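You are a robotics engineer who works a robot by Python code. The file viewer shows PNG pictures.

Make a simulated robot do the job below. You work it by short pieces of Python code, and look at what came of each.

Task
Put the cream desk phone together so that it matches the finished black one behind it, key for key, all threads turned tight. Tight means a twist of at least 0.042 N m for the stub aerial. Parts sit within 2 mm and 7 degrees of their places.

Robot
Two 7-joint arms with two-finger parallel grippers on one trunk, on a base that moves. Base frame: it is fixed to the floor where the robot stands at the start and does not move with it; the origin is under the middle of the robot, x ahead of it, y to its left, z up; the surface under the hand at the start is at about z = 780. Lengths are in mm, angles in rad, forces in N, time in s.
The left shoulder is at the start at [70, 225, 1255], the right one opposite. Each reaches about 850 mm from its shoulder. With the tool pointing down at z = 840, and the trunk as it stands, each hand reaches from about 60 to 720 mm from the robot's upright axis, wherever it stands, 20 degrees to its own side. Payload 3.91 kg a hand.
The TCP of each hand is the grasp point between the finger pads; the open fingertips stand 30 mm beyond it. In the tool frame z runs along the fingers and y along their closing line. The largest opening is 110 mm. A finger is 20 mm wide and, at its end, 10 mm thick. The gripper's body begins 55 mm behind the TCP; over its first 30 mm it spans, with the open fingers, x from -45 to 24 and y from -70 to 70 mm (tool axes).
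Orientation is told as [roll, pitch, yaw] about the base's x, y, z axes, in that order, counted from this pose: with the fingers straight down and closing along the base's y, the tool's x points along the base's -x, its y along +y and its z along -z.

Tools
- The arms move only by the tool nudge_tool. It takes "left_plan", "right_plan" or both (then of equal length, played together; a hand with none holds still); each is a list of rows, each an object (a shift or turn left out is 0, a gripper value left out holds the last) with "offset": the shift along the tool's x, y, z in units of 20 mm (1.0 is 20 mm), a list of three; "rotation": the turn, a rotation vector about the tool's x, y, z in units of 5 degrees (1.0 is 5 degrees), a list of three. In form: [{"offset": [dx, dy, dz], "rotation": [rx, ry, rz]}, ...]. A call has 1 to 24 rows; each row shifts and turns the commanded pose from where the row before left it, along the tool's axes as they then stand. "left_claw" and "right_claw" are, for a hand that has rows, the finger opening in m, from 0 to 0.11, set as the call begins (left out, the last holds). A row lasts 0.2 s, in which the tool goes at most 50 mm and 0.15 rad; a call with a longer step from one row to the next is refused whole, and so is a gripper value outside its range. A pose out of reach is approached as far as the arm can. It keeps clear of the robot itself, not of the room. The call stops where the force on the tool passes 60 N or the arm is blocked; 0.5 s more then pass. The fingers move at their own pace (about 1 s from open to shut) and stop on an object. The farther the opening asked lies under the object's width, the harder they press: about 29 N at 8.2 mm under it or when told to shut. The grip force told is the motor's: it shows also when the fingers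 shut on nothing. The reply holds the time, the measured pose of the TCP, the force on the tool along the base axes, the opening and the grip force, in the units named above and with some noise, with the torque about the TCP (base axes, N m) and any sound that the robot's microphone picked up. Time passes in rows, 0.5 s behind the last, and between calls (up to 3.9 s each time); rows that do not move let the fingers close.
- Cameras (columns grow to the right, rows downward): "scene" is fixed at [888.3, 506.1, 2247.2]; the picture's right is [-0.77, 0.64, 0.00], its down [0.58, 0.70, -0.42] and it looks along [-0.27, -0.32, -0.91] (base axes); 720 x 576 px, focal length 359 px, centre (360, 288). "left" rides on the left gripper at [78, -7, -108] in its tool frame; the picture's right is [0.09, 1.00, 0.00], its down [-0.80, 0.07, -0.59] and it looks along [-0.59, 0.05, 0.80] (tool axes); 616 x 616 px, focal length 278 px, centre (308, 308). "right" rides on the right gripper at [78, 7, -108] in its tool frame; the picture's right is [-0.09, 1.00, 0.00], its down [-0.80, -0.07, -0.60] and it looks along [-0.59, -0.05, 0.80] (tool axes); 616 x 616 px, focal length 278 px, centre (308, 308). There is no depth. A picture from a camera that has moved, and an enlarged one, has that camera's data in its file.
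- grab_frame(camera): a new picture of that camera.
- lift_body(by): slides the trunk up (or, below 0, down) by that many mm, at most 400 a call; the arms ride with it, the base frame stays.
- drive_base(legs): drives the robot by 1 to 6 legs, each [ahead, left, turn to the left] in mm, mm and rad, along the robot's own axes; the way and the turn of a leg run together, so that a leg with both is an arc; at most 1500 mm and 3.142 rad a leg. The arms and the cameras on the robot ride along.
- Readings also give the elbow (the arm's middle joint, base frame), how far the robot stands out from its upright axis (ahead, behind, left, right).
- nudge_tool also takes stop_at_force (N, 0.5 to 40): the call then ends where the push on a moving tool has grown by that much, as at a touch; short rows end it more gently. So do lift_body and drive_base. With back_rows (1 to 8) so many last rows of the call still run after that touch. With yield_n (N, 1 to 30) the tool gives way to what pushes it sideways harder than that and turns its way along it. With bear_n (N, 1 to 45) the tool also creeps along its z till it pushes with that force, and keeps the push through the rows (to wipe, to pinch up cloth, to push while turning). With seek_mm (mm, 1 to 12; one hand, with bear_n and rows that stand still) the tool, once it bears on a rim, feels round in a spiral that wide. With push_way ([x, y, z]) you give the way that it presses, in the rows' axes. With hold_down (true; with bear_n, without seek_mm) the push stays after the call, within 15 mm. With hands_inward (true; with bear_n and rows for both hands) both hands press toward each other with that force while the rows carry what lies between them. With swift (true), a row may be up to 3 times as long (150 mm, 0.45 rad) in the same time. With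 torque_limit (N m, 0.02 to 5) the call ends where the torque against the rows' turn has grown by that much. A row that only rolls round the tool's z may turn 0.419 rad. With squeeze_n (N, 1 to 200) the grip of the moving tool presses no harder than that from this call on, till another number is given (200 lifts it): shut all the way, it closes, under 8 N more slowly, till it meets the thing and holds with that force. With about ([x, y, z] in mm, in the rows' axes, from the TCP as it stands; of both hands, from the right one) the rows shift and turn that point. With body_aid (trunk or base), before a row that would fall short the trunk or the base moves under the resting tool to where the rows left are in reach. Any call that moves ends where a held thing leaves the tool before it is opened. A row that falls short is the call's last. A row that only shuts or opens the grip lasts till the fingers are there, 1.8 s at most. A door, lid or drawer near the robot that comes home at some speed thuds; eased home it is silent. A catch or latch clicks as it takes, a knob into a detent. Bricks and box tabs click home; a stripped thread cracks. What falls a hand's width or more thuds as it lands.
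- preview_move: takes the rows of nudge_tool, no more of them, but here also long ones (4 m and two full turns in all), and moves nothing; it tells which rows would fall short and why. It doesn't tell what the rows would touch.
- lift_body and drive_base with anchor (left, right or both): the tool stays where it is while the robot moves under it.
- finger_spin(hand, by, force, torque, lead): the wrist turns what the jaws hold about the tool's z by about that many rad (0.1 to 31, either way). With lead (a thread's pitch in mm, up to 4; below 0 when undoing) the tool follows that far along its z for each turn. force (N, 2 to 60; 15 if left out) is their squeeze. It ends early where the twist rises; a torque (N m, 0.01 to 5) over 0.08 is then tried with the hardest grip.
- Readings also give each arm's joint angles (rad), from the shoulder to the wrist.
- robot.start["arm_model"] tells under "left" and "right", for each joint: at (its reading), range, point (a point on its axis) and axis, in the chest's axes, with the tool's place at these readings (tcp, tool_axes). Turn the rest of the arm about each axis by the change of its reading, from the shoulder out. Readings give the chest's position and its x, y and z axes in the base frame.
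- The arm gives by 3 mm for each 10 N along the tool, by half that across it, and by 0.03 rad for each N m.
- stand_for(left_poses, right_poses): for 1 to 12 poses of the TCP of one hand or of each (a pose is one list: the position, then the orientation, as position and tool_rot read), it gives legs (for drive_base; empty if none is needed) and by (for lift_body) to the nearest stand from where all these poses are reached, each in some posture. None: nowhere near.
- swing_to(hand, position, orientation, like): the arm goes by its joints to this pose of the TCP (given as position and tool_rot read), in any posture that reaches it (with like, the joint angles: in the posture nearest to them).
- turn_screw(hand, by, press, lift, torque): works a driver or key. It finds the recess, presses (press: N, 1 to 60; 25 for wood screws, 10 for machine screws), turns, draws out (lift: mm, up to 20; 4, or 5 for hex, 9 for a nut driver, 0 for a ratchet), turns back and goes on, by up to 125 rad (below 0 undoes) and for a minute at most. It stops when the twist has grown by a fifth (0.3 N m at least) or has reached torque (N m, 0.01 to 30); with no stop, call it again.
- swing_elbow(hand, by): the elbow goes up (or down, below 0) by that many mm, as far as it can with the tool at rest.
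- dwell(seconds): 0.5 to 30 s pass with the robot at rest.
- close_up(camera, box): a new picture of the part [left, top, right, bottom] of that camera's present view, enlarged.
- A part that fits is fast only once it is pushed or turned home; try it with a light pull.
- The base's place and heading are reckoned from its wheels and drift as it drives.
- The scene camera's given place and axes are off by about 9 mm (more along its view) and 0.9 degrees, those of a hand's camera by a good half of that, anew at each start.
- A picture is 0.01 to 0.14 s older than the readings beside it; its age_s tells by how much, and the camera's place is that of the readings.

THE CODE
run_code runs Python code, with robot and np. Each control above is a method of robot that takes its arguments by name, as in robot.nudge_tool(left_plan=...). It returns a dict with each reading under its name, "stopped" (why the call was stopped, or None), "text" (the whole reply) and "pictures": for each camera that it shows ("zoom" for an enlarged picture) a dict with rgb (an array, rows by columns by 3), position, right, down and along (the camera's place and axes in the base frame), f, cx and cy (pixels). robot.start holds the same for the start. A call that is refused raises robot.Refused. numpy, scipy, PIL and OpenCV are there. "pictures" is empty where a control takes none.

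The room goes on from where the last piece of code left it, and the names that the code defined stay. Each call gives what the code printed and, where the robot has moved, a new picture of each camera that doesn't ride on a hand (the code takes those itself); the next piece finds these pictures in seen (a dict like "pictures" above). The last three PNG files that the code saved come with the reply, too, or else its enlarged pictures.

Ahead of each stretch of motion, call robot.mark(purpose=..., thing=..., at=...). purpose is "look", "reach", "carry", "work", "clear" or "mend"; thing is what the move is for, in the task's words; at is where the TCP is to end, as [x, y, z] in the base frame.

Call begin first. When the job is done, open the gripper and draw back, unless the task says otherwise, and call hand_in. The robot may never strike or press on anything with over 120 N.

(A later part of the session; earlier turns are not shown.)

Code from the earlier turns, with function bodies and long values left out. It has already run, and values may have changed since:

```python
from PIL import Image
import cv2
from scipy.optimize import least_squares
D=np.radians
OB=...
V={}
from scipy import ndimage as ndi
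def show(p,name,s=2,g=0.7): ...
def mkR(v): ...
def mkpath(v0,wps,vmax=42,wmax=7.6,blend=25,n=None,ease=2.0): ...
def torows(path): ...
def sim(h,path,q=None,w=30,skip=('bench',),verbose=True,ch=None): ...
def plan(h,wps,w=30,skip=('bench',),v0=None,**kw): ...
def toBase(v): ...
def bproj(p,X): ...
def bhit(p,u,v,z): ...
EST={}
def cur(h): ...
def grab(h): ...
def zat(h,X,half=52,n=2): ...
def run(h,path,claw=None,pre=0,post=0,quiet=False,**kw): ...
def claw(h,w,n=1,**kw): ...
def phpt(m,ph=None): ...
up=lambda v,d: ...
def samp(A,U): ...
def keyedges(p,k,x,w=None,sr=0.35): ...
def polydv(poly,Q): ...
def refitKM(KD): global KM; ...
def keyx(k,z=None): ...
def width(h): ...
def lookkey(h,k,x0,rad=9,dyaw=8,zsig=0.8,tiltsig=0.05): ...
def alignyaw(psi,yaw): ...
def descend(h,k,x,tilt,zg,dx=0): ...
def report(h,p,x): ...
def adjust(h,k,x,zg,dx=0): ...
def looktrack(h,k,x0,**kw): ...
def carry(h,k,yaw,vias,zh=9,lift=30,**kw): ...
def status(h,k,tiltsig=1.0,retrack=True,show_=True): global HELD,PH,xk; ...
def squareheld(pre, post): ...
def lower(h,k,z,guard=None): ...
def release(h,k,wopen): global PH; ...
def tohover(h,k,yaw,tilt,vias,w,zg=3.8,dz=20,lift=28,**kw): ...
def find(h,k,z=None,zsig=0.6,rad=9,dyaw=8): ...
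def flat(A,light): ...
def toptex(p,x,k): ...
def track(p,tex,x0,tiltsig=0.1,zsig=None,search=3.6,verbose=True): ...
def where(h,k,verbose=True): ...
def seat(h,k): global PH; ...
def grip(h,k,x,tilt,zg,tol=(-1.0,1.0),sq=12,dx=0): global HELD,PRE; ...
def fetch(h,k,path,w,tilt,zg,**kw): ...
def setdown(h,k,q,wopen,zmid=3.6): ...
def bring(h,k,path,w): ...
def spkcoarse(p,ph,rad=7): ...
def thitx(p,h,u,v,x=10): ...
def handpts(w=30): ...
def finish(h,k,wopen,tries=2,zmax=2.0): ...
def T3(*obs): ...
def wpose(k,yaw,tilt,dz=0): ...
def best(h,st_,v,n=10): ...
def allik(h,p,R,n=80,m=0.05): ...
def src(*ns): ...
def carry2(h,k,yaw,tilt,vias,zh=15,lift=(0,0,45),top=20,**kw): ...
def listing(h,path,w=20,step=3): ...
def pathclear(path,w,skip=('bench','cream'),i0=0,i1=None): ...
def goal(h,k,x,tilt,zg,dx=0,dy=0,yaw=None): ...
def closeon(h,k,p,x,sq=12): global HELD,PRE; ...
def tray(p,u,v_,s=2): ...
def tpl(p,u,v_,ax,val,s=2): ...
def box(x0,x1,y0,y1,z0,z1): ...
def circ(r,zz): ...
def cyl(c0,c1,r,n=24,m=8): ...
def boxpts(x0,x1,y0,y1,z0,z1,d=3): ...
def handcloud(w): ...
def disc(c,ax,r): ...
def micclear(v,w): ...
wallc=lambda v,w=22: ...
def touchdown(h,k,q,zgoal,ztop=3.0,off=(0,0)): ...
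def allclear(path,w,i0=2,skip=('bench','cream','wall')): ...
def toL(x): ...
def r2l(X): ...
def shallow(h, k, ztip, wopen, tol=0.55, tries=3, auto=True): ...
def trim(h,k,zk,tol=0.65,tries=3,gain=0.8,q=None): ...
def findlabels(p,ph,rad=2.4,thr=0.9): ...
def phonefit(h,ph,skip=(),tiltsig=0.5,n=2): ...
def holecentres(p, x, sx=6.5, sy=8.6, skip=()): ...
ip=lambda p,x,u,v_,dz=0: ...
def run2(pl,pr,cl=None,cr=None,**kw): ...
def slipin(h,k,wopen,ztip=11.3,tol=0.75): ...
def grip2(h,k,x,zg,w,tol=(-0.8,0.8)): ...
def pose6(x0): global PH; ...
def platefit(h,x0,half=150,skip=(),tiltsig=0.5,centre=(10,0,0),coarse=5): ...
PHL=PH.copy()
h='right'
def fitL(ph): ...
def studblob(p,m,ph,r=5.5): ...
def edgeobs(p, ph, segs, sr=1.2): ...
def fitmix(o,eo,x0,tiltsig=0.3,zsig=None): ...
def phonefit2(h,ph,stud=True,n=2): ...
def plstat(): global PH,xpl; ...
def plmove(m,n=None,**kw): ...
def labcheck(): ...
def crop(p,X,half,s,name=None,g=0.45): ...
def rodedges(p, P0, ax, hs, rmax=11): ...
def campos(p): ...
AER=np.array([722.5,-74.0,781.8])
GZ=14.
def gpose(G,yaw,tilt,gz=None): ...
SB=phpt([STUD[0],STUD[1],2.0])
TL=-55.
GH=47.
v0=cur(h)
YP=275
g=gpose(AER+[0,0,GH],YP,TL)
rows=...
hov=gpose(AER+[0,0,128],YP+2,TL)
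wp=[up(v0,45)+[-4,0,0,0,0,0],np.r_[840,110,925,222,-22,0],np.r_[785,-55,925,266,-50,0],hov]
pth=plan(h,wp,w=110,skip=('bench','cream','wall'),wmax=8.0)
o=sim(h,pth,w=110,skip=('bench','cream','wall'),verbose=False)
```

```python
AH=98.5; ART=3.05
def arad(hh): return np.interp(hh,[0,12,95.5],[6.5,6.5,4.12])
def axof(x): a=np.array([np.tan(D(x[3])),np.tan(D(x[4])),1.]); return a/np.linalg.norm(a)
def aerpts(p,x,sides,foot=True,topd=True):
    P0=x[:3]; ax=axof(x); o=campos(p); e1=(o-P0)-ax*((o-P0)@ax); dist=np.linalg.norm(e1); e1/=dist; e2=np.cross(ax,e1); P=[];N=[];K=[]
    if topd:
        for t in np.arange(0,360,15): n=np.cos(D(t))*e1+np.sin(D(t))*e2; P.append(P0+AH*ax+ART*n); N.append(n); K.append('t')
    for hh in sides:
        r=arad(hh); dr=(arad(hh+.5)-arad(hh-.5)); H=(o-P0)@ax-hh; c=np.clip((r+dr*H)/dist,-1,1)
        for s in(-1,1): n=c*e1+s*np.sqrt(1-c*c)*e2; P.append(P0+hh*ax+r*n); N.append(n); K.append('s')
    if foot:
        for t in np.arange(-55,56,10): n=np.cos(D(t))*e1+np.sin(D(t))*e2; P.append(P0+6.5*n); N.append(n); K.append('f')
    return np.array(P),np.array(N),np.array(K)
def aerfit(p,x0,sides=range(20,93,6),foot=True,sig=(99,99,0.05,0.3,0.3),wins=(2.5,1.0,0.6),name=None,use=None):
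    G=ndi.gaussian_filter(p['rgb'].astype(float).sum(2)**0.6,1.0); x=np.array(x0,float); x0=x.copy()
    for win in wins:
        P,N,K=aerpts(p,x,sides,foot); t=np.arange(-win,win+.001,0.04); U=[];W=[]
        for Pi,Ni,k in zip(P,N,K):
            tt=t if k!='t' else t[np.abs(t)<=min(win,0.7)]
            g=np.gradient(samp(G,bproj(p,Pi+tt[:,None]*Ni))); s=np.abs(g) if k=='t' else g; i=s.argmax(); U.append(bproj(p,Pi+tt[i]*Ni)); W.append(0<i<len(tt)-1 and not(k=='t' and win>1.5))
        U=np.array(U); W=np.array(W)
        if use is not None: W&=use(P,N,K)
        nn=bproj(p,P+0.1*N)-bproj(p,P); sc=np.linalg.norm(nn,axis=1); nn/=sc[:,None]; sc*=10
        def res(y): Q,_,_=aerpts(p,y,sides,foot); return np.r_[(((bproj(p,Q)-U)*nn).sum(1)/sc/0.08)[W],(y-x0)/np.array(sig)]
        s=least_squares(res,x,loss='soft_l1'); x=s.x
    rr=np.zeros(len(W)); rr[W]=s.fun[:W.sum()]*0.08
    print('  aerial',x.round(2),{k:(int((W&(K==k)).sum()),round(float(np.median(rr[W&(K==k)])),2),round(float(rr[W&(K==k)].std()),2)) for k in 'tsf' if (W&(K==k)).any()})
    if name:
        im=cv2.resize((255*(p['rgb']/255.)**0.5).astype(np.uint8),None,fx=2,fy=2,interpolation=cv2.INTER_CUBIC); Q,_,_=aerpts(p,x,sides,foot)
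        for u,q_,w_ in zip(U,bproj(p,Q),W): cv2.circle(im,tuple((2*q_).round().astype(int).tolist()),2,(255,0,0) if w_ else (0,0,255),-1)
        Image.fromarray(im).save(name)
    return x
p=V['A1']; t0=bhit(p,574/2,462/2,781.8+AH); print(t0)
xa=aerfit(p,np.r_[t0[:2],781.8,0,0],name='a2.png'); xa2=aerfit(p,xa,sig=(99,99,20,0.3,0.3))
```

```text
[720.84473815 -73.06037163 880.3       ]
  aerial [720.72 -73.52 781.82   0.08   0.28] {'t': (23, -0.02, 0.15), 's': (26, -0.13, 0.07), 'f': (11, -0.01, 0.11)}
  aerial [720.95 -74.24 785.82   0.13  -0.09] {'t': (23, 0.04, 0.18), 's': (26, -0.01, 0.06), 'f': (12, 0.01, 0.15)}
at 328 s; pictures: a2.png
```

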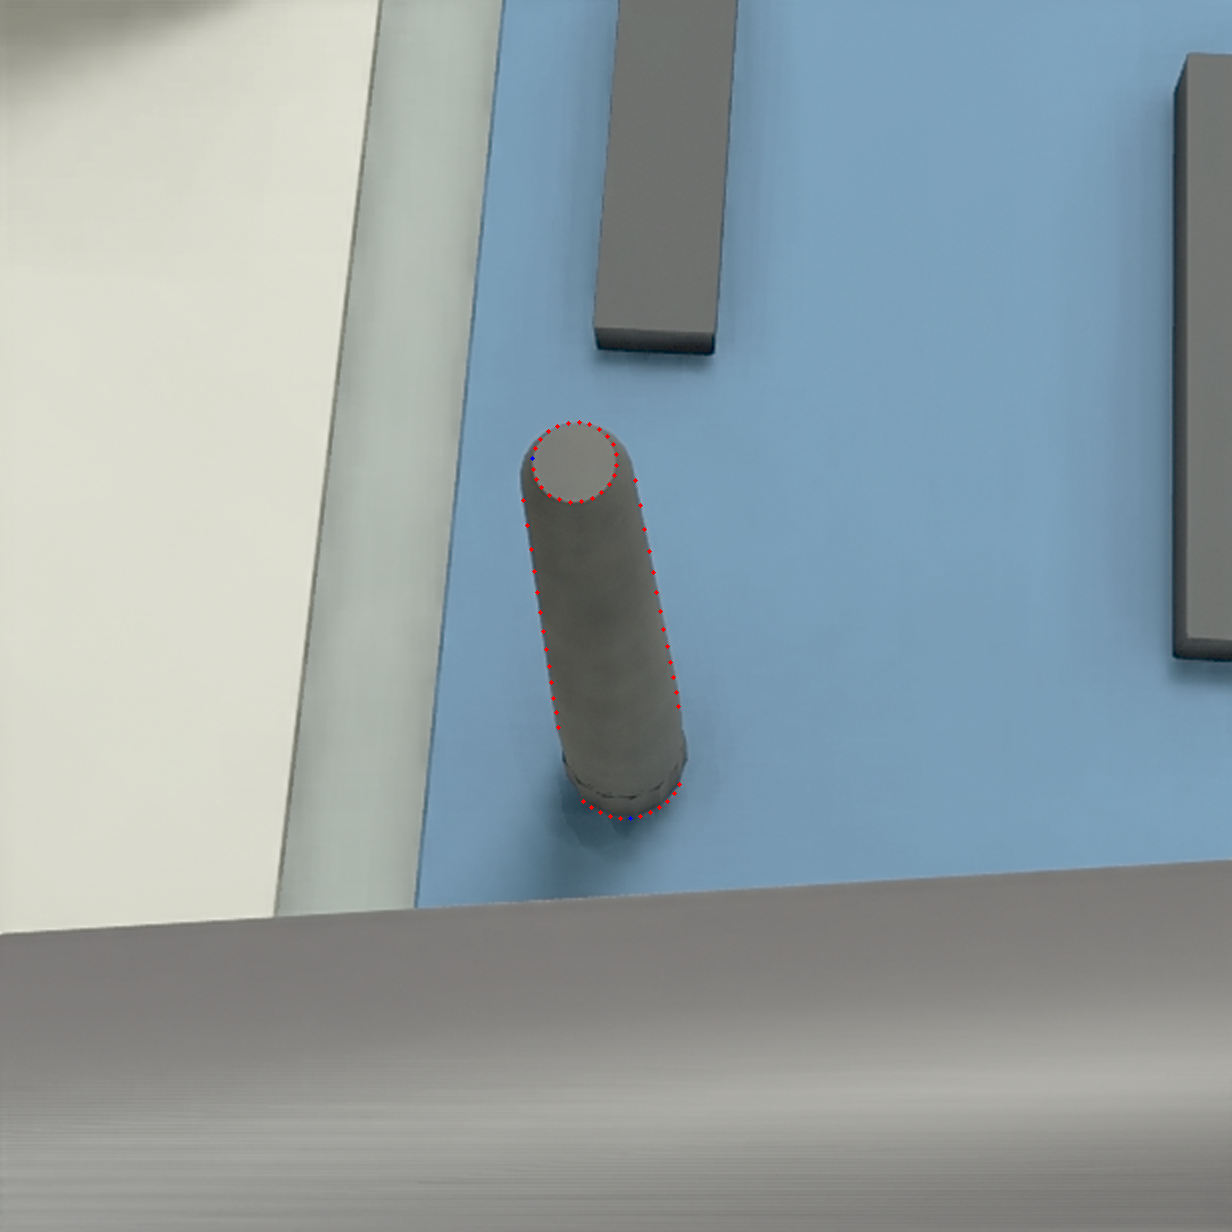

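```python
AER=np.array([720.8,-73.4,781.8]); g=gpose(AER+[0,0,GH],YP,TL)
pth=plan(h,[g],w=28,skip=('bench','aerial'),vmax=30)
r=run(h,pth,claw=28,post=1)
p=zat(h,AER+[0,0,60],90,3); V['A2']=p; t0=None
xa=aerfit(p,np.r_[AER,0,0],wins=(3.5,2,1,.6),name='a2.png')
print('G',(cur(h)[:3]+mkR(cur(h))@[0,0,GZ]).round(2))
pl_=zat('left',AER+[0,0,40],36,3); show(pl_,'l1.png',s=1.5,g=0.5)
```

```text
right: rows 5, ikfail [], arm (17.8, 'card11', 15)@5, hand (29.8, 'card11', 5)@0, self 173, end q [ 0.86  1.53 -2.31  1.79  0.21  0.66 -2.74] elbow [ 707. -326. 1294.]
  preview: every row is in reach
  [right] t=329.0 stop=None est=[722.4 -84.1 837.  275.  -55.3  -0. ] dev=[ 1.   1.1  0.3  0.1 -0.5 -0. ] w=28.3 grip=0.2 F=[0.7, 0.3, 0.1] q=[ 0.78  1.51 -2.25  1.78  0.23  0.66 -2.74] elbow=[ 709. -325. 1294.] {"right joints allow a turn about the tool's z of": [5.76, -0.175]}
  aerial [720.62 -75.18 781.82   0.33  -0.76] {'t': (20, -0.03, 0.29), 's': (26, -0.08, 0.09), 'f': (11, 0.01, 0.21)}
G [721.41 -72.67 829.02]
at 329 s; pictures: scene, a2.png, l1.png
```

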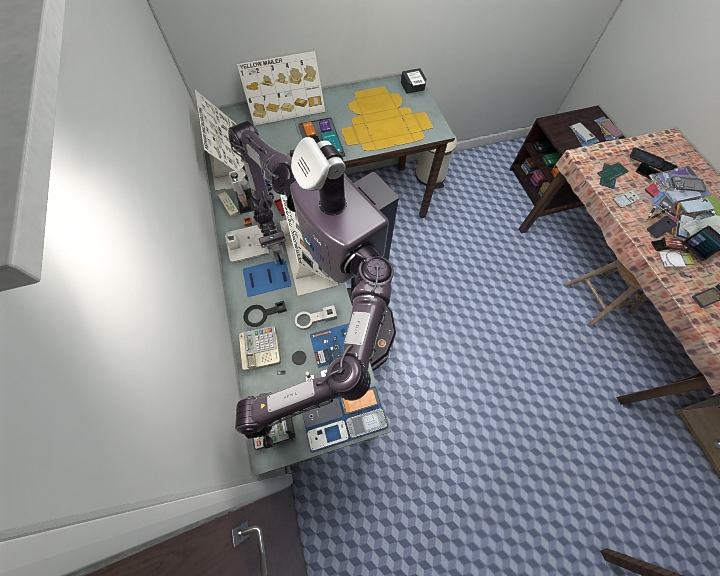

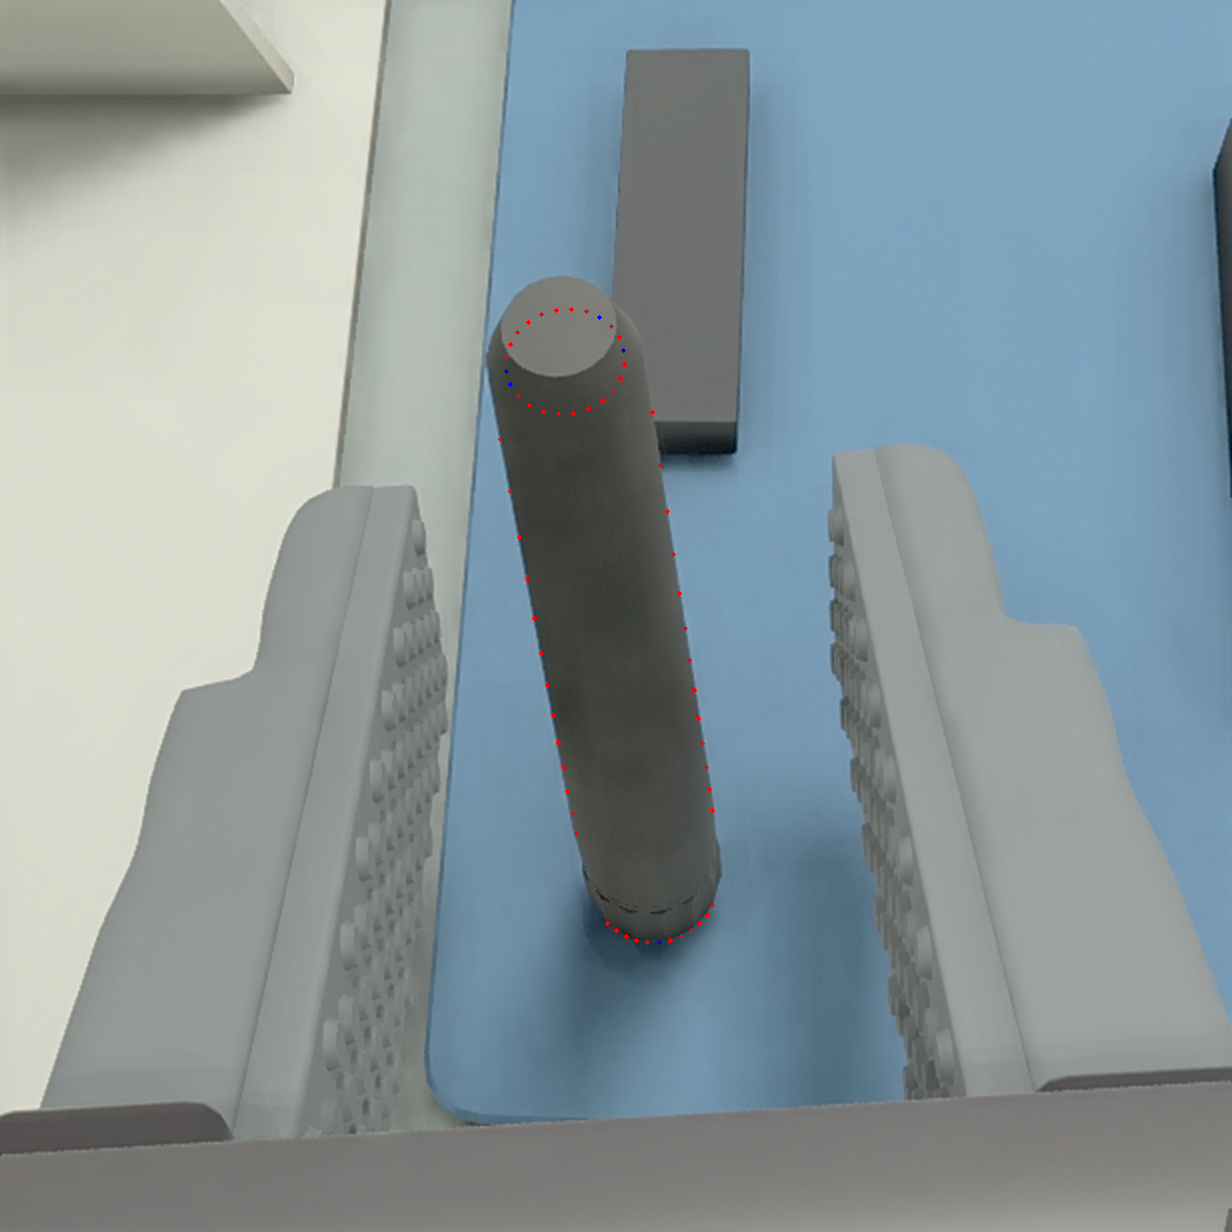

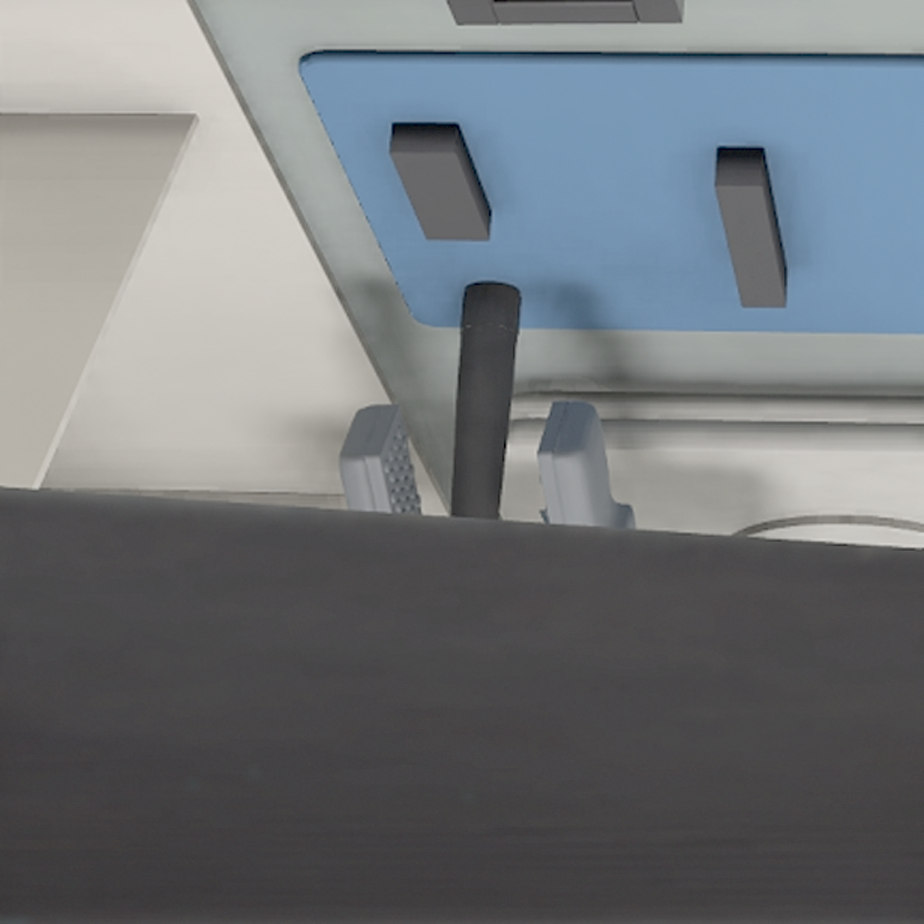

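```python
for Hh in(97,98.5,100,102,104):
    print(Hh,bhit(V['A1'],574/2,462/2,781.8+Hh).round(2),bhit(V['A2'],559/2,326/2,781.8+Hh).round(2),
      'disc dia',np.linalg.norm(bhit(V['A1'],532/2,461/2,781.8+Hh)-bhit(V['A1'],616/2,463/2,781.8+Hh)).round(2),np.linalg.norm(bhit(V['A2'],501/2,326/2,781.8+Hh)-bhit(V['A2'],617/2,326/2,781.8+Hh)).round(2))
print('foot near edge',bhit(V['A1'],628/2,815/2,781.8).round(2),bhit(V['A2'],656/2,942/2,781.8).round(2))
print('block corners',bhit(V['A1'],595/2,328/2,790).round(2),bhit(V['A1'],718/2,333/2,790).round(2),bhit(V['A2'],737/2,422/2,790).round(2), bhit(V['A1'],714/2,353/2,781.8).round(2),bhit(V['A2'],735/2,452/2,781.8).round(2))
print(campos(V['A1']).round(1),campos(V['A2']).round(1))
AH=101.5; ART=2.9
def arad(hh): return np.interp(hh,[0,12,AH-3],[6.5,6.5,3.95])
for k,uv in(('A1',(574/2,462/2)),('A2',(559/2,326/2))):
    t0=bhit(V[k],*uv,781.8+AH); xa=aerfit(V[k],np.r_[t0[:2],781.8,0,0],wins=(1,.6),sig=(99,99,.05,1,1),name='a2.png')
```

```text
97 [720.72 -72.54 878.8 ] [720.61 -73.47 878.8 ] disc dia 6.13 6.14
98.5 [720.84 -73.06 880.3 ] [720.81 -74.43 880.3 ] disc dia 6.07 6.03
100 [720.97 -73.58 881.8 ] [721.  -75.4 881.8] disc dia 6.02 5.92
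102 [721.13 -74.27 883.8 ] [721.27 -76.69 883.8 ] disc dia 5.94 5.78
104 [721.3  -74.96 885.8 ] [721.53 -77.97 885.8 ] disc dia 5.87 5.64
foot near edge [721.38 -79.66 781.8 ] [721.05 -81.7  781.8 ]
block corners [714.69 -25.81 790.  ] [728.59 -25.83 790.  ] [728.2  -27.93 790.  ] [728.06 -25.01 781.8 ] [727.88 -26.87 781.8 ]
[ 734.6 -130.3 1046.4] [ 731.9 -129.   965.1]
  aerial [720.69 -73.54 781.83   0.24  -0.32] {'t': (22, -0.09, 0.12), 's': (26, -0.16, 0.06), 'f': (12, 0.0, 0.12)}
  aerial [720.92 -76.45 781.82   0.14   0.04] {'t': (23, 0.0, 0.11), 's': (26, -0.12, 0.07), 'f': (6, -0.01, 0.11)}
at 329 s; pictures: a2.png
```

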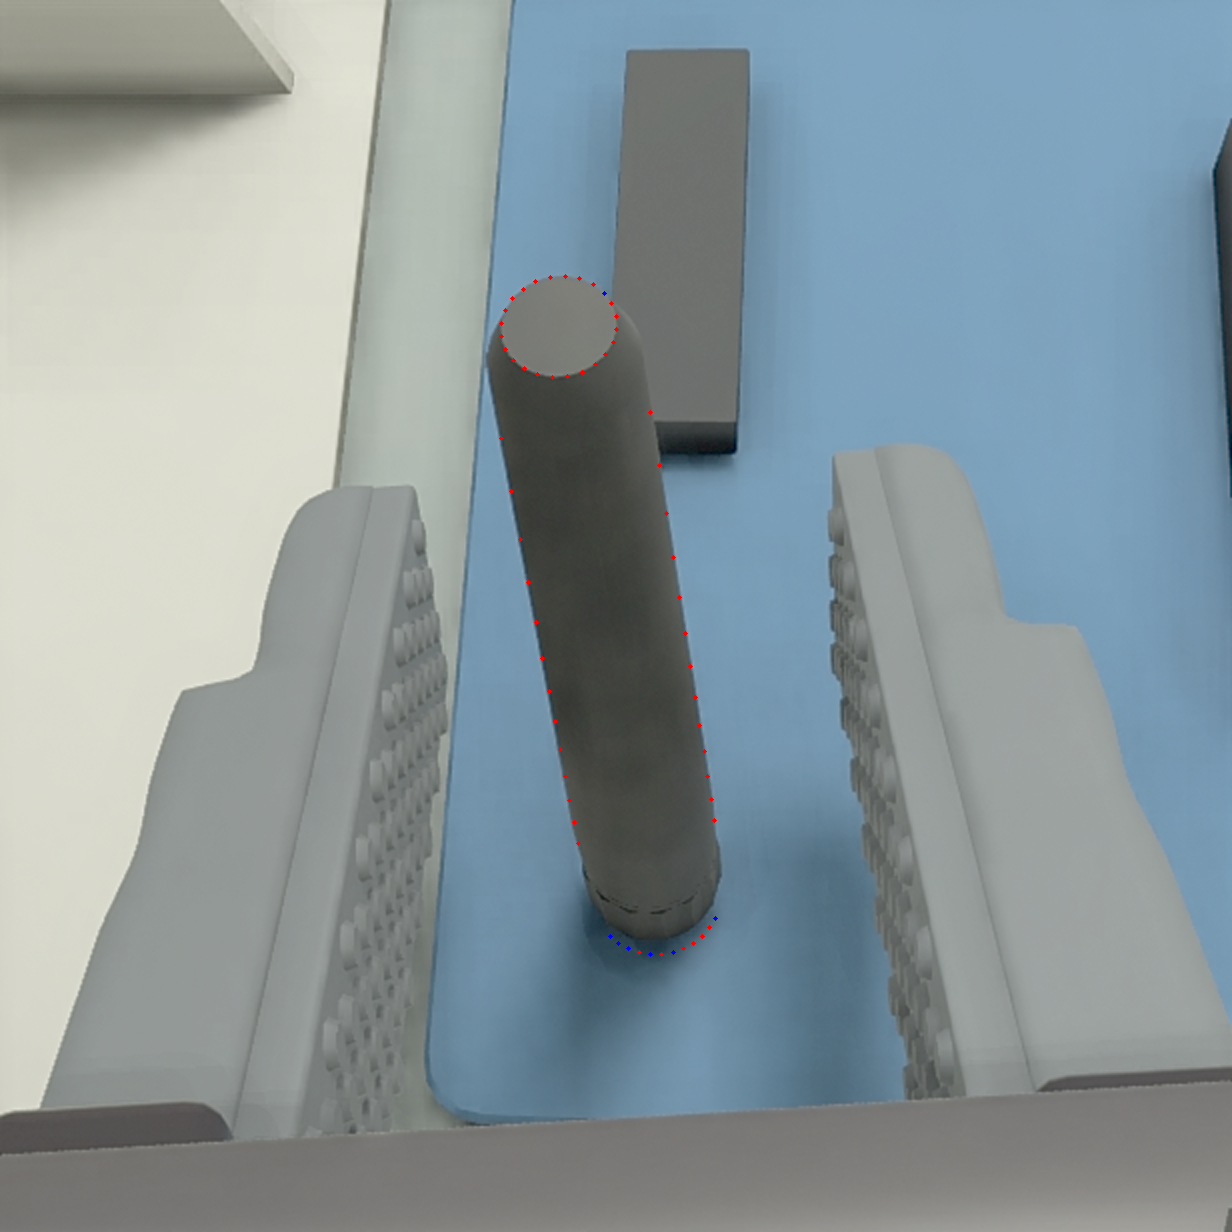

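```python
AH=99.7; ART=2.98
def arad(hh): return np.interp(hh,[0,12,AH-3],[6.5,6.5,4.1])
def topdisc(p,x,rng=5):
    # coarse search for the bright top disc; returns corrected x (foot shifted with it)
    G=ndi.gaussian_filter(p['rgb'].astype(float).sum(2),1.0); ax=axof(x); T=x[:3]+AH*ax; g=np.arange(-rng,rng+.01,0.2); d=np.array([[a,b,0] for a in g for b in g])
    o=campos(p); e1=(o-T)*[1,1,0]; e1/=np.linalg.norm(e1); e2=np.cross([0,0,1],e1); th=D(np.arange(-100,101,10.)); n=np.cos(th)[:,None]*e1+np.sin(th)[:,None]*e2
    f=lambda r:samp(G,bproj(p,(T+r*n)[None]+d[:,None])); s=np.clip(f(ART-.3)-f(ART+.3),-30,30).mean(1); return d[s.argmax()]
def aerin(x):
    v=cur(h); R=mkR(v); ax=R.T@axof(x); P=R.T@(x[:3]-v[:3]); s=-P[0]/ax[0]; Gt=P+s*ax
    print('  in tool: crosses x=0 at',Gt.round(2),'h',round(s,1),'lean y',round(np.degrees(np.arcsin(ax[1])),2),'angle',round(np.degrees(np.arctan2(ax[0],-ax[2])),2)); return P,ax
xa=np.r_[720.95,-75.2,781.8,0,0]; xa[:3]+=topdisc(V['A2'],xa); xa=aerfit(V['A2'],xa,wins=(.8,.6),sig=(99,99,.05,1,1)); aerin(xa)
AER=xa[:3].copy(); v=cur(h); w=gpose(AER+[0,0,GH],v[3],v[4]); w[2]=v[2]; w[3:]=v[3:]; print((w-v).round(2))
r=run(h,mkpath(v,[w],vmax=4,n=2),post=1)
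p=zat(h,AER+[0,0,60],90,3); V['A3']=p; xa[:3]+=topdisc(p,xa); xa=aerfit(p,xa,wins=(.8,.6),sig=(99,99,.05,1,1),name='a2.png'); aerin(xa)
```

```text
aerial [720.61 -75.23 781.81   0.19   0.01] {'t': (23, 0.03, 0.11), 's': (26, -0.09, 0.09), 'f': (10, 0.01, 0.16)}
  in tool: crosses x=0 at [ 0.   -0.86 10.98] h 48.9 lean y 0.19 angle 55.31
[-0.8  -2.56  0.    0.    0.    0.  ]
  [right] t=329.8 stop=None est=[721.7 -86.6 836.8 275.1 -55.3   0. ] dev=[ 0.7  1.  -1.   0.1 -0.1  0.2] w=28.3 grip=0.1 F=[-0.1, 0.4, -0.4] q=[ 0.78  1.51 -2.25  1.78  0.24  0.67 -2.74] elbow=[ 709. -325. 1294.] {"right joints allow a turn about the tool's z of": [5.76, -0.175]}
  aerial [720.59 -75.18 781.84   0.3    0.08] {'t': (24, 0.0, 0.14), 's': (26, -0.11, 0.11), 'f': (12, 0.02, 0.2)}
  in tool: crosses x=0 at [ 0.    0.11 13.94] h 47.1 lean y 0.32 angle 55.38
at 330 s; pictures: scene, a2.png
```

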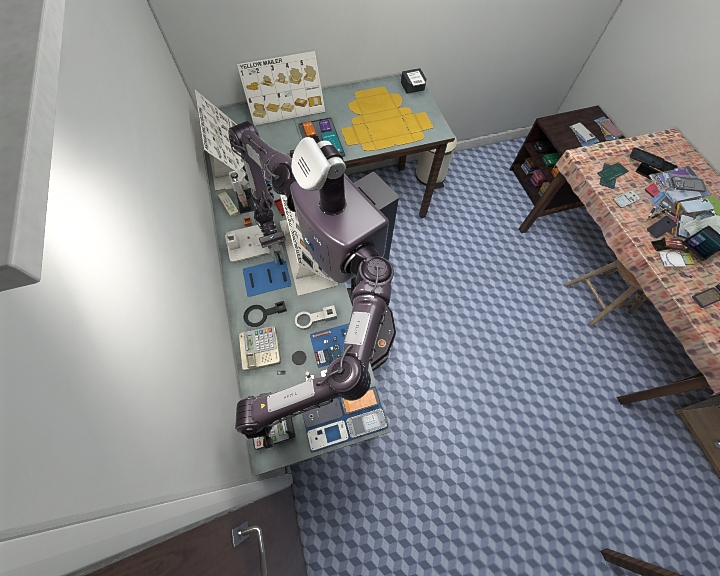

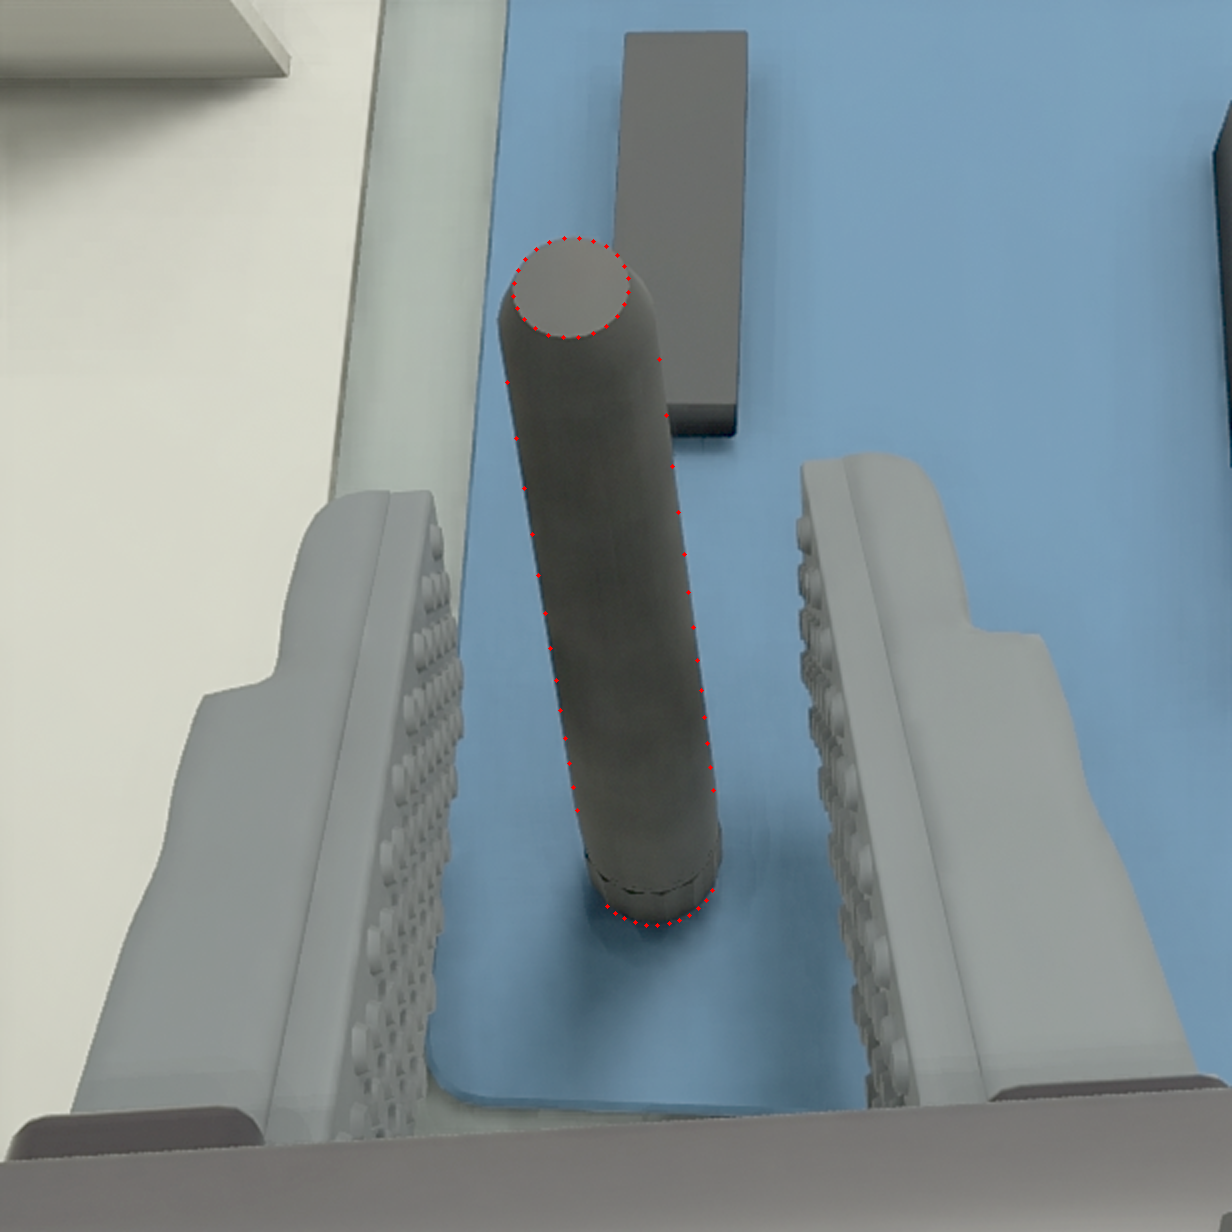

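```python
r=claw(h,0,squeeze_n=15); 
p=zat(h,AER+[0,0,60],90,3); V['A4']=p; x=xa.copy(); x[:3]+=topdisc(p,x); xa=aerfit(p,x,sides=range(68,93,4),foot=False,wins=(.8,.6),sig=(99,99,.05,2,2),name='a2.png'); aerin(xa)
pl_=zat('left',AER+[0,0,40],36,3); show(pl_,'l1.png',s=1.5,g=0.5)
```

```text
[right] t=331.2 stop=None est=[721.8 -86.4 836.8 275.1 -55.3   0.1] dev=[ 0.6  0.8 -0.4  0.1 -0.1  0.2] w=11.1 grip=13.2 F=[-0.11, -0.13, 0.27] q=[ 0.78  1.52 -2.25  1.78  0.24  0.67 -2.74] elbow=[ 708. -322. 1297.] {"right joints allow a turn about the tool's z of": [5.76, -0.175]}
  aerial [721.17 -75.62 781.86  -0.71   1.14] {'t': (24, -0.01, 0.1), 's': (14, -0.07, 0.08)}
  in tool: crosses x=0 at [ 0.   -0.19 14.36] h 46.8 lean y -0.57 angle 56.54
at 331 s; pictures: scene, a2.png, l1.png
```

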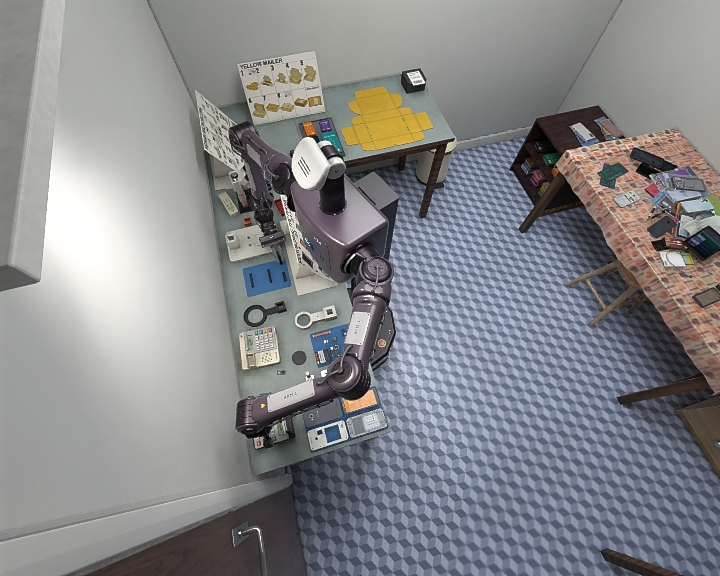

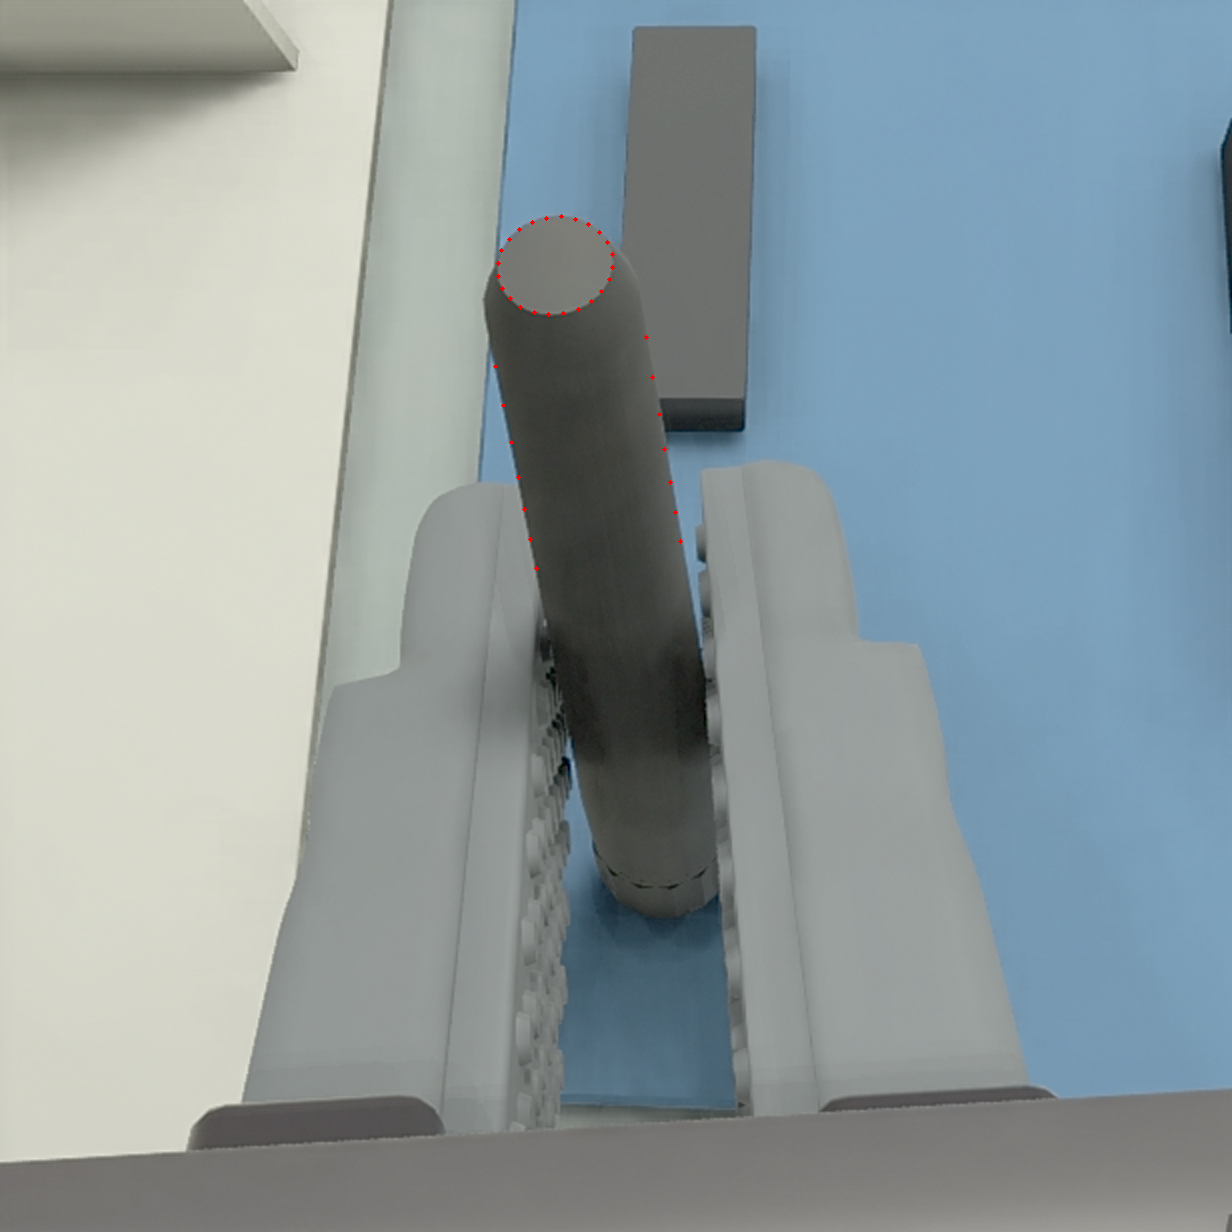

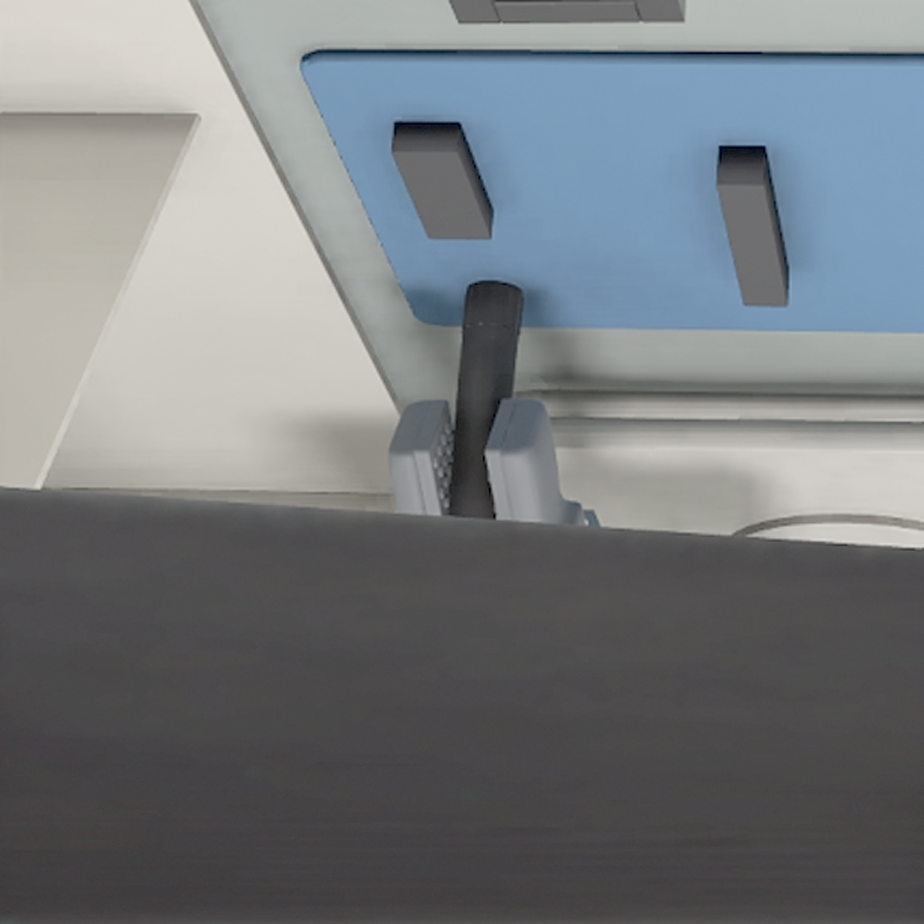

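```python
OB.pop('aerial',None); OB['cream']=(814,965,218,388,825)
v0=cur(h); Y0=236; hov=gpose(SB+[-2,0,GH+26],Y0,TL)
wp=[v0+[14,6,50,0,0,0],gpose([880,120,900],250,TL),hov]
pth=plan(h,wp,w=12,skip=('bench','cream','wall'),vmax=40); print(allclear(pth,12)); listing(h,pth,w=12,step=2)
robot.mark(purpose='carry',thing='stub aerial',at=[float(x) for x in toBase(gpose(SB+[0,0,GH+5],Y0,TL))[:3]])
r=run(h,pth,post=1)
p=grab(h); show(p,'a1.png',s=1.5); p=zat(h,SB+[0,0,60],90,3); V['A5']=p; show(p,'a2.png',g=0.6)
pl_=zat('left',phpt([90,-35,22],PHL),30,3); show(pl_,'l1.png',s=1.5,g=0.6)
```

```text
right: rows 13, ikfail [], arm (17.0, 'card11', 15)@0, hand (32.8, 'finB1', 2)@0, self 143, end q [ 0.99  0.88 -1.91  1.81  0.24 -0.42 -1.94] elbow [ 825. -197. 1207.]
  preview: every row is in reach
('obj', (48.7, 'finB2'), 'wall', np.float64(16.6), 'mic', None)
0 [722. -86. 837. 275. -55.   0.] (17.0, 'card11', 15) (32.8, 'finB1', 2) 189 [ 0.78  1.51 -2.25  1.77  0.23  0.67 -2.73] [ 709. -324. 1293.]
2 [731. -82. 868. 275. -55.   0.] (29.8, 'card11', 15) (48.7, 'finB2', 2) 180 [ 0.85  1.63 -2.2   1.87  0.07  0.67 -2.78] [ 687. -334. 1319.]
4 [771. -33. 892. 269. -55.   0.] (52.4, 'card11', 15) (74.2, 'card11', 5) 161 [ 0.92  1.64 -2.15  1.99  0.06  0.52 -2.64] [ 686. -334. 1320.]
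6 [818.  31. 899. 260. -55.   0.] (71.3, 'card11', 15) (97.5, 'blockB', 64) 159 [ 0.97  1.51 -2.12  2.04  0.16  0.28 -2.43] [ 716. -321. 1298.]
8 [865.  95. 906. 252. -55.   0.] (95.2, 'card11', 15) (77.0, 'wall', 39) 154 [ 1.    1.34 -2.06  2.03  0.22  0.02 -2.24] [ 754. -296. 1272.]
10 [906. 163. 901. 243. -55.   0.] (91.3, 'wall', 14) (44.9, 'wall', 39) 143 [ 1.    1.11 -1.99  1.95  0.26 -0.23 -2.07] [ 797. -251. 1237.]
12 [936. 218. 894. 237. -55.   0.] (77.3, 'wall', 14) (21.7, 'wall', 39) 149 [ 0.99  0.91 -1.92  1.83  0.25 -0.4  -1.95] [ 823. -204. 1210.]
13 [940. 225. 893. 236. -55.   0.] (75.4, 'wall', 14) (18.7, 'wall', 79) 151 [ 0.99  0.88 -1.91  1.81  0.24 -0.42 -1.94] [ 825. -197. 1207.]
  [right] t=334.8 stop=None est=[939.7 226.2 894.1 236.1 -55.    0.2] dev=[-0.5  1.2  1.7  0.2  0.1  0.3] w=11.0 grip=13.9 F=[0.1, 0.6, 0.4] q=[ 0.92  0.9  -1.83  1.84  0.22 -0.43 -1.98] elbow=[ 818. -206. 1198.] {"right joints allow a turn about the tool's z of": [6.283, -1.396]}
at 335 s; pictures: scene, a1.png, a2.png, l1.png
```

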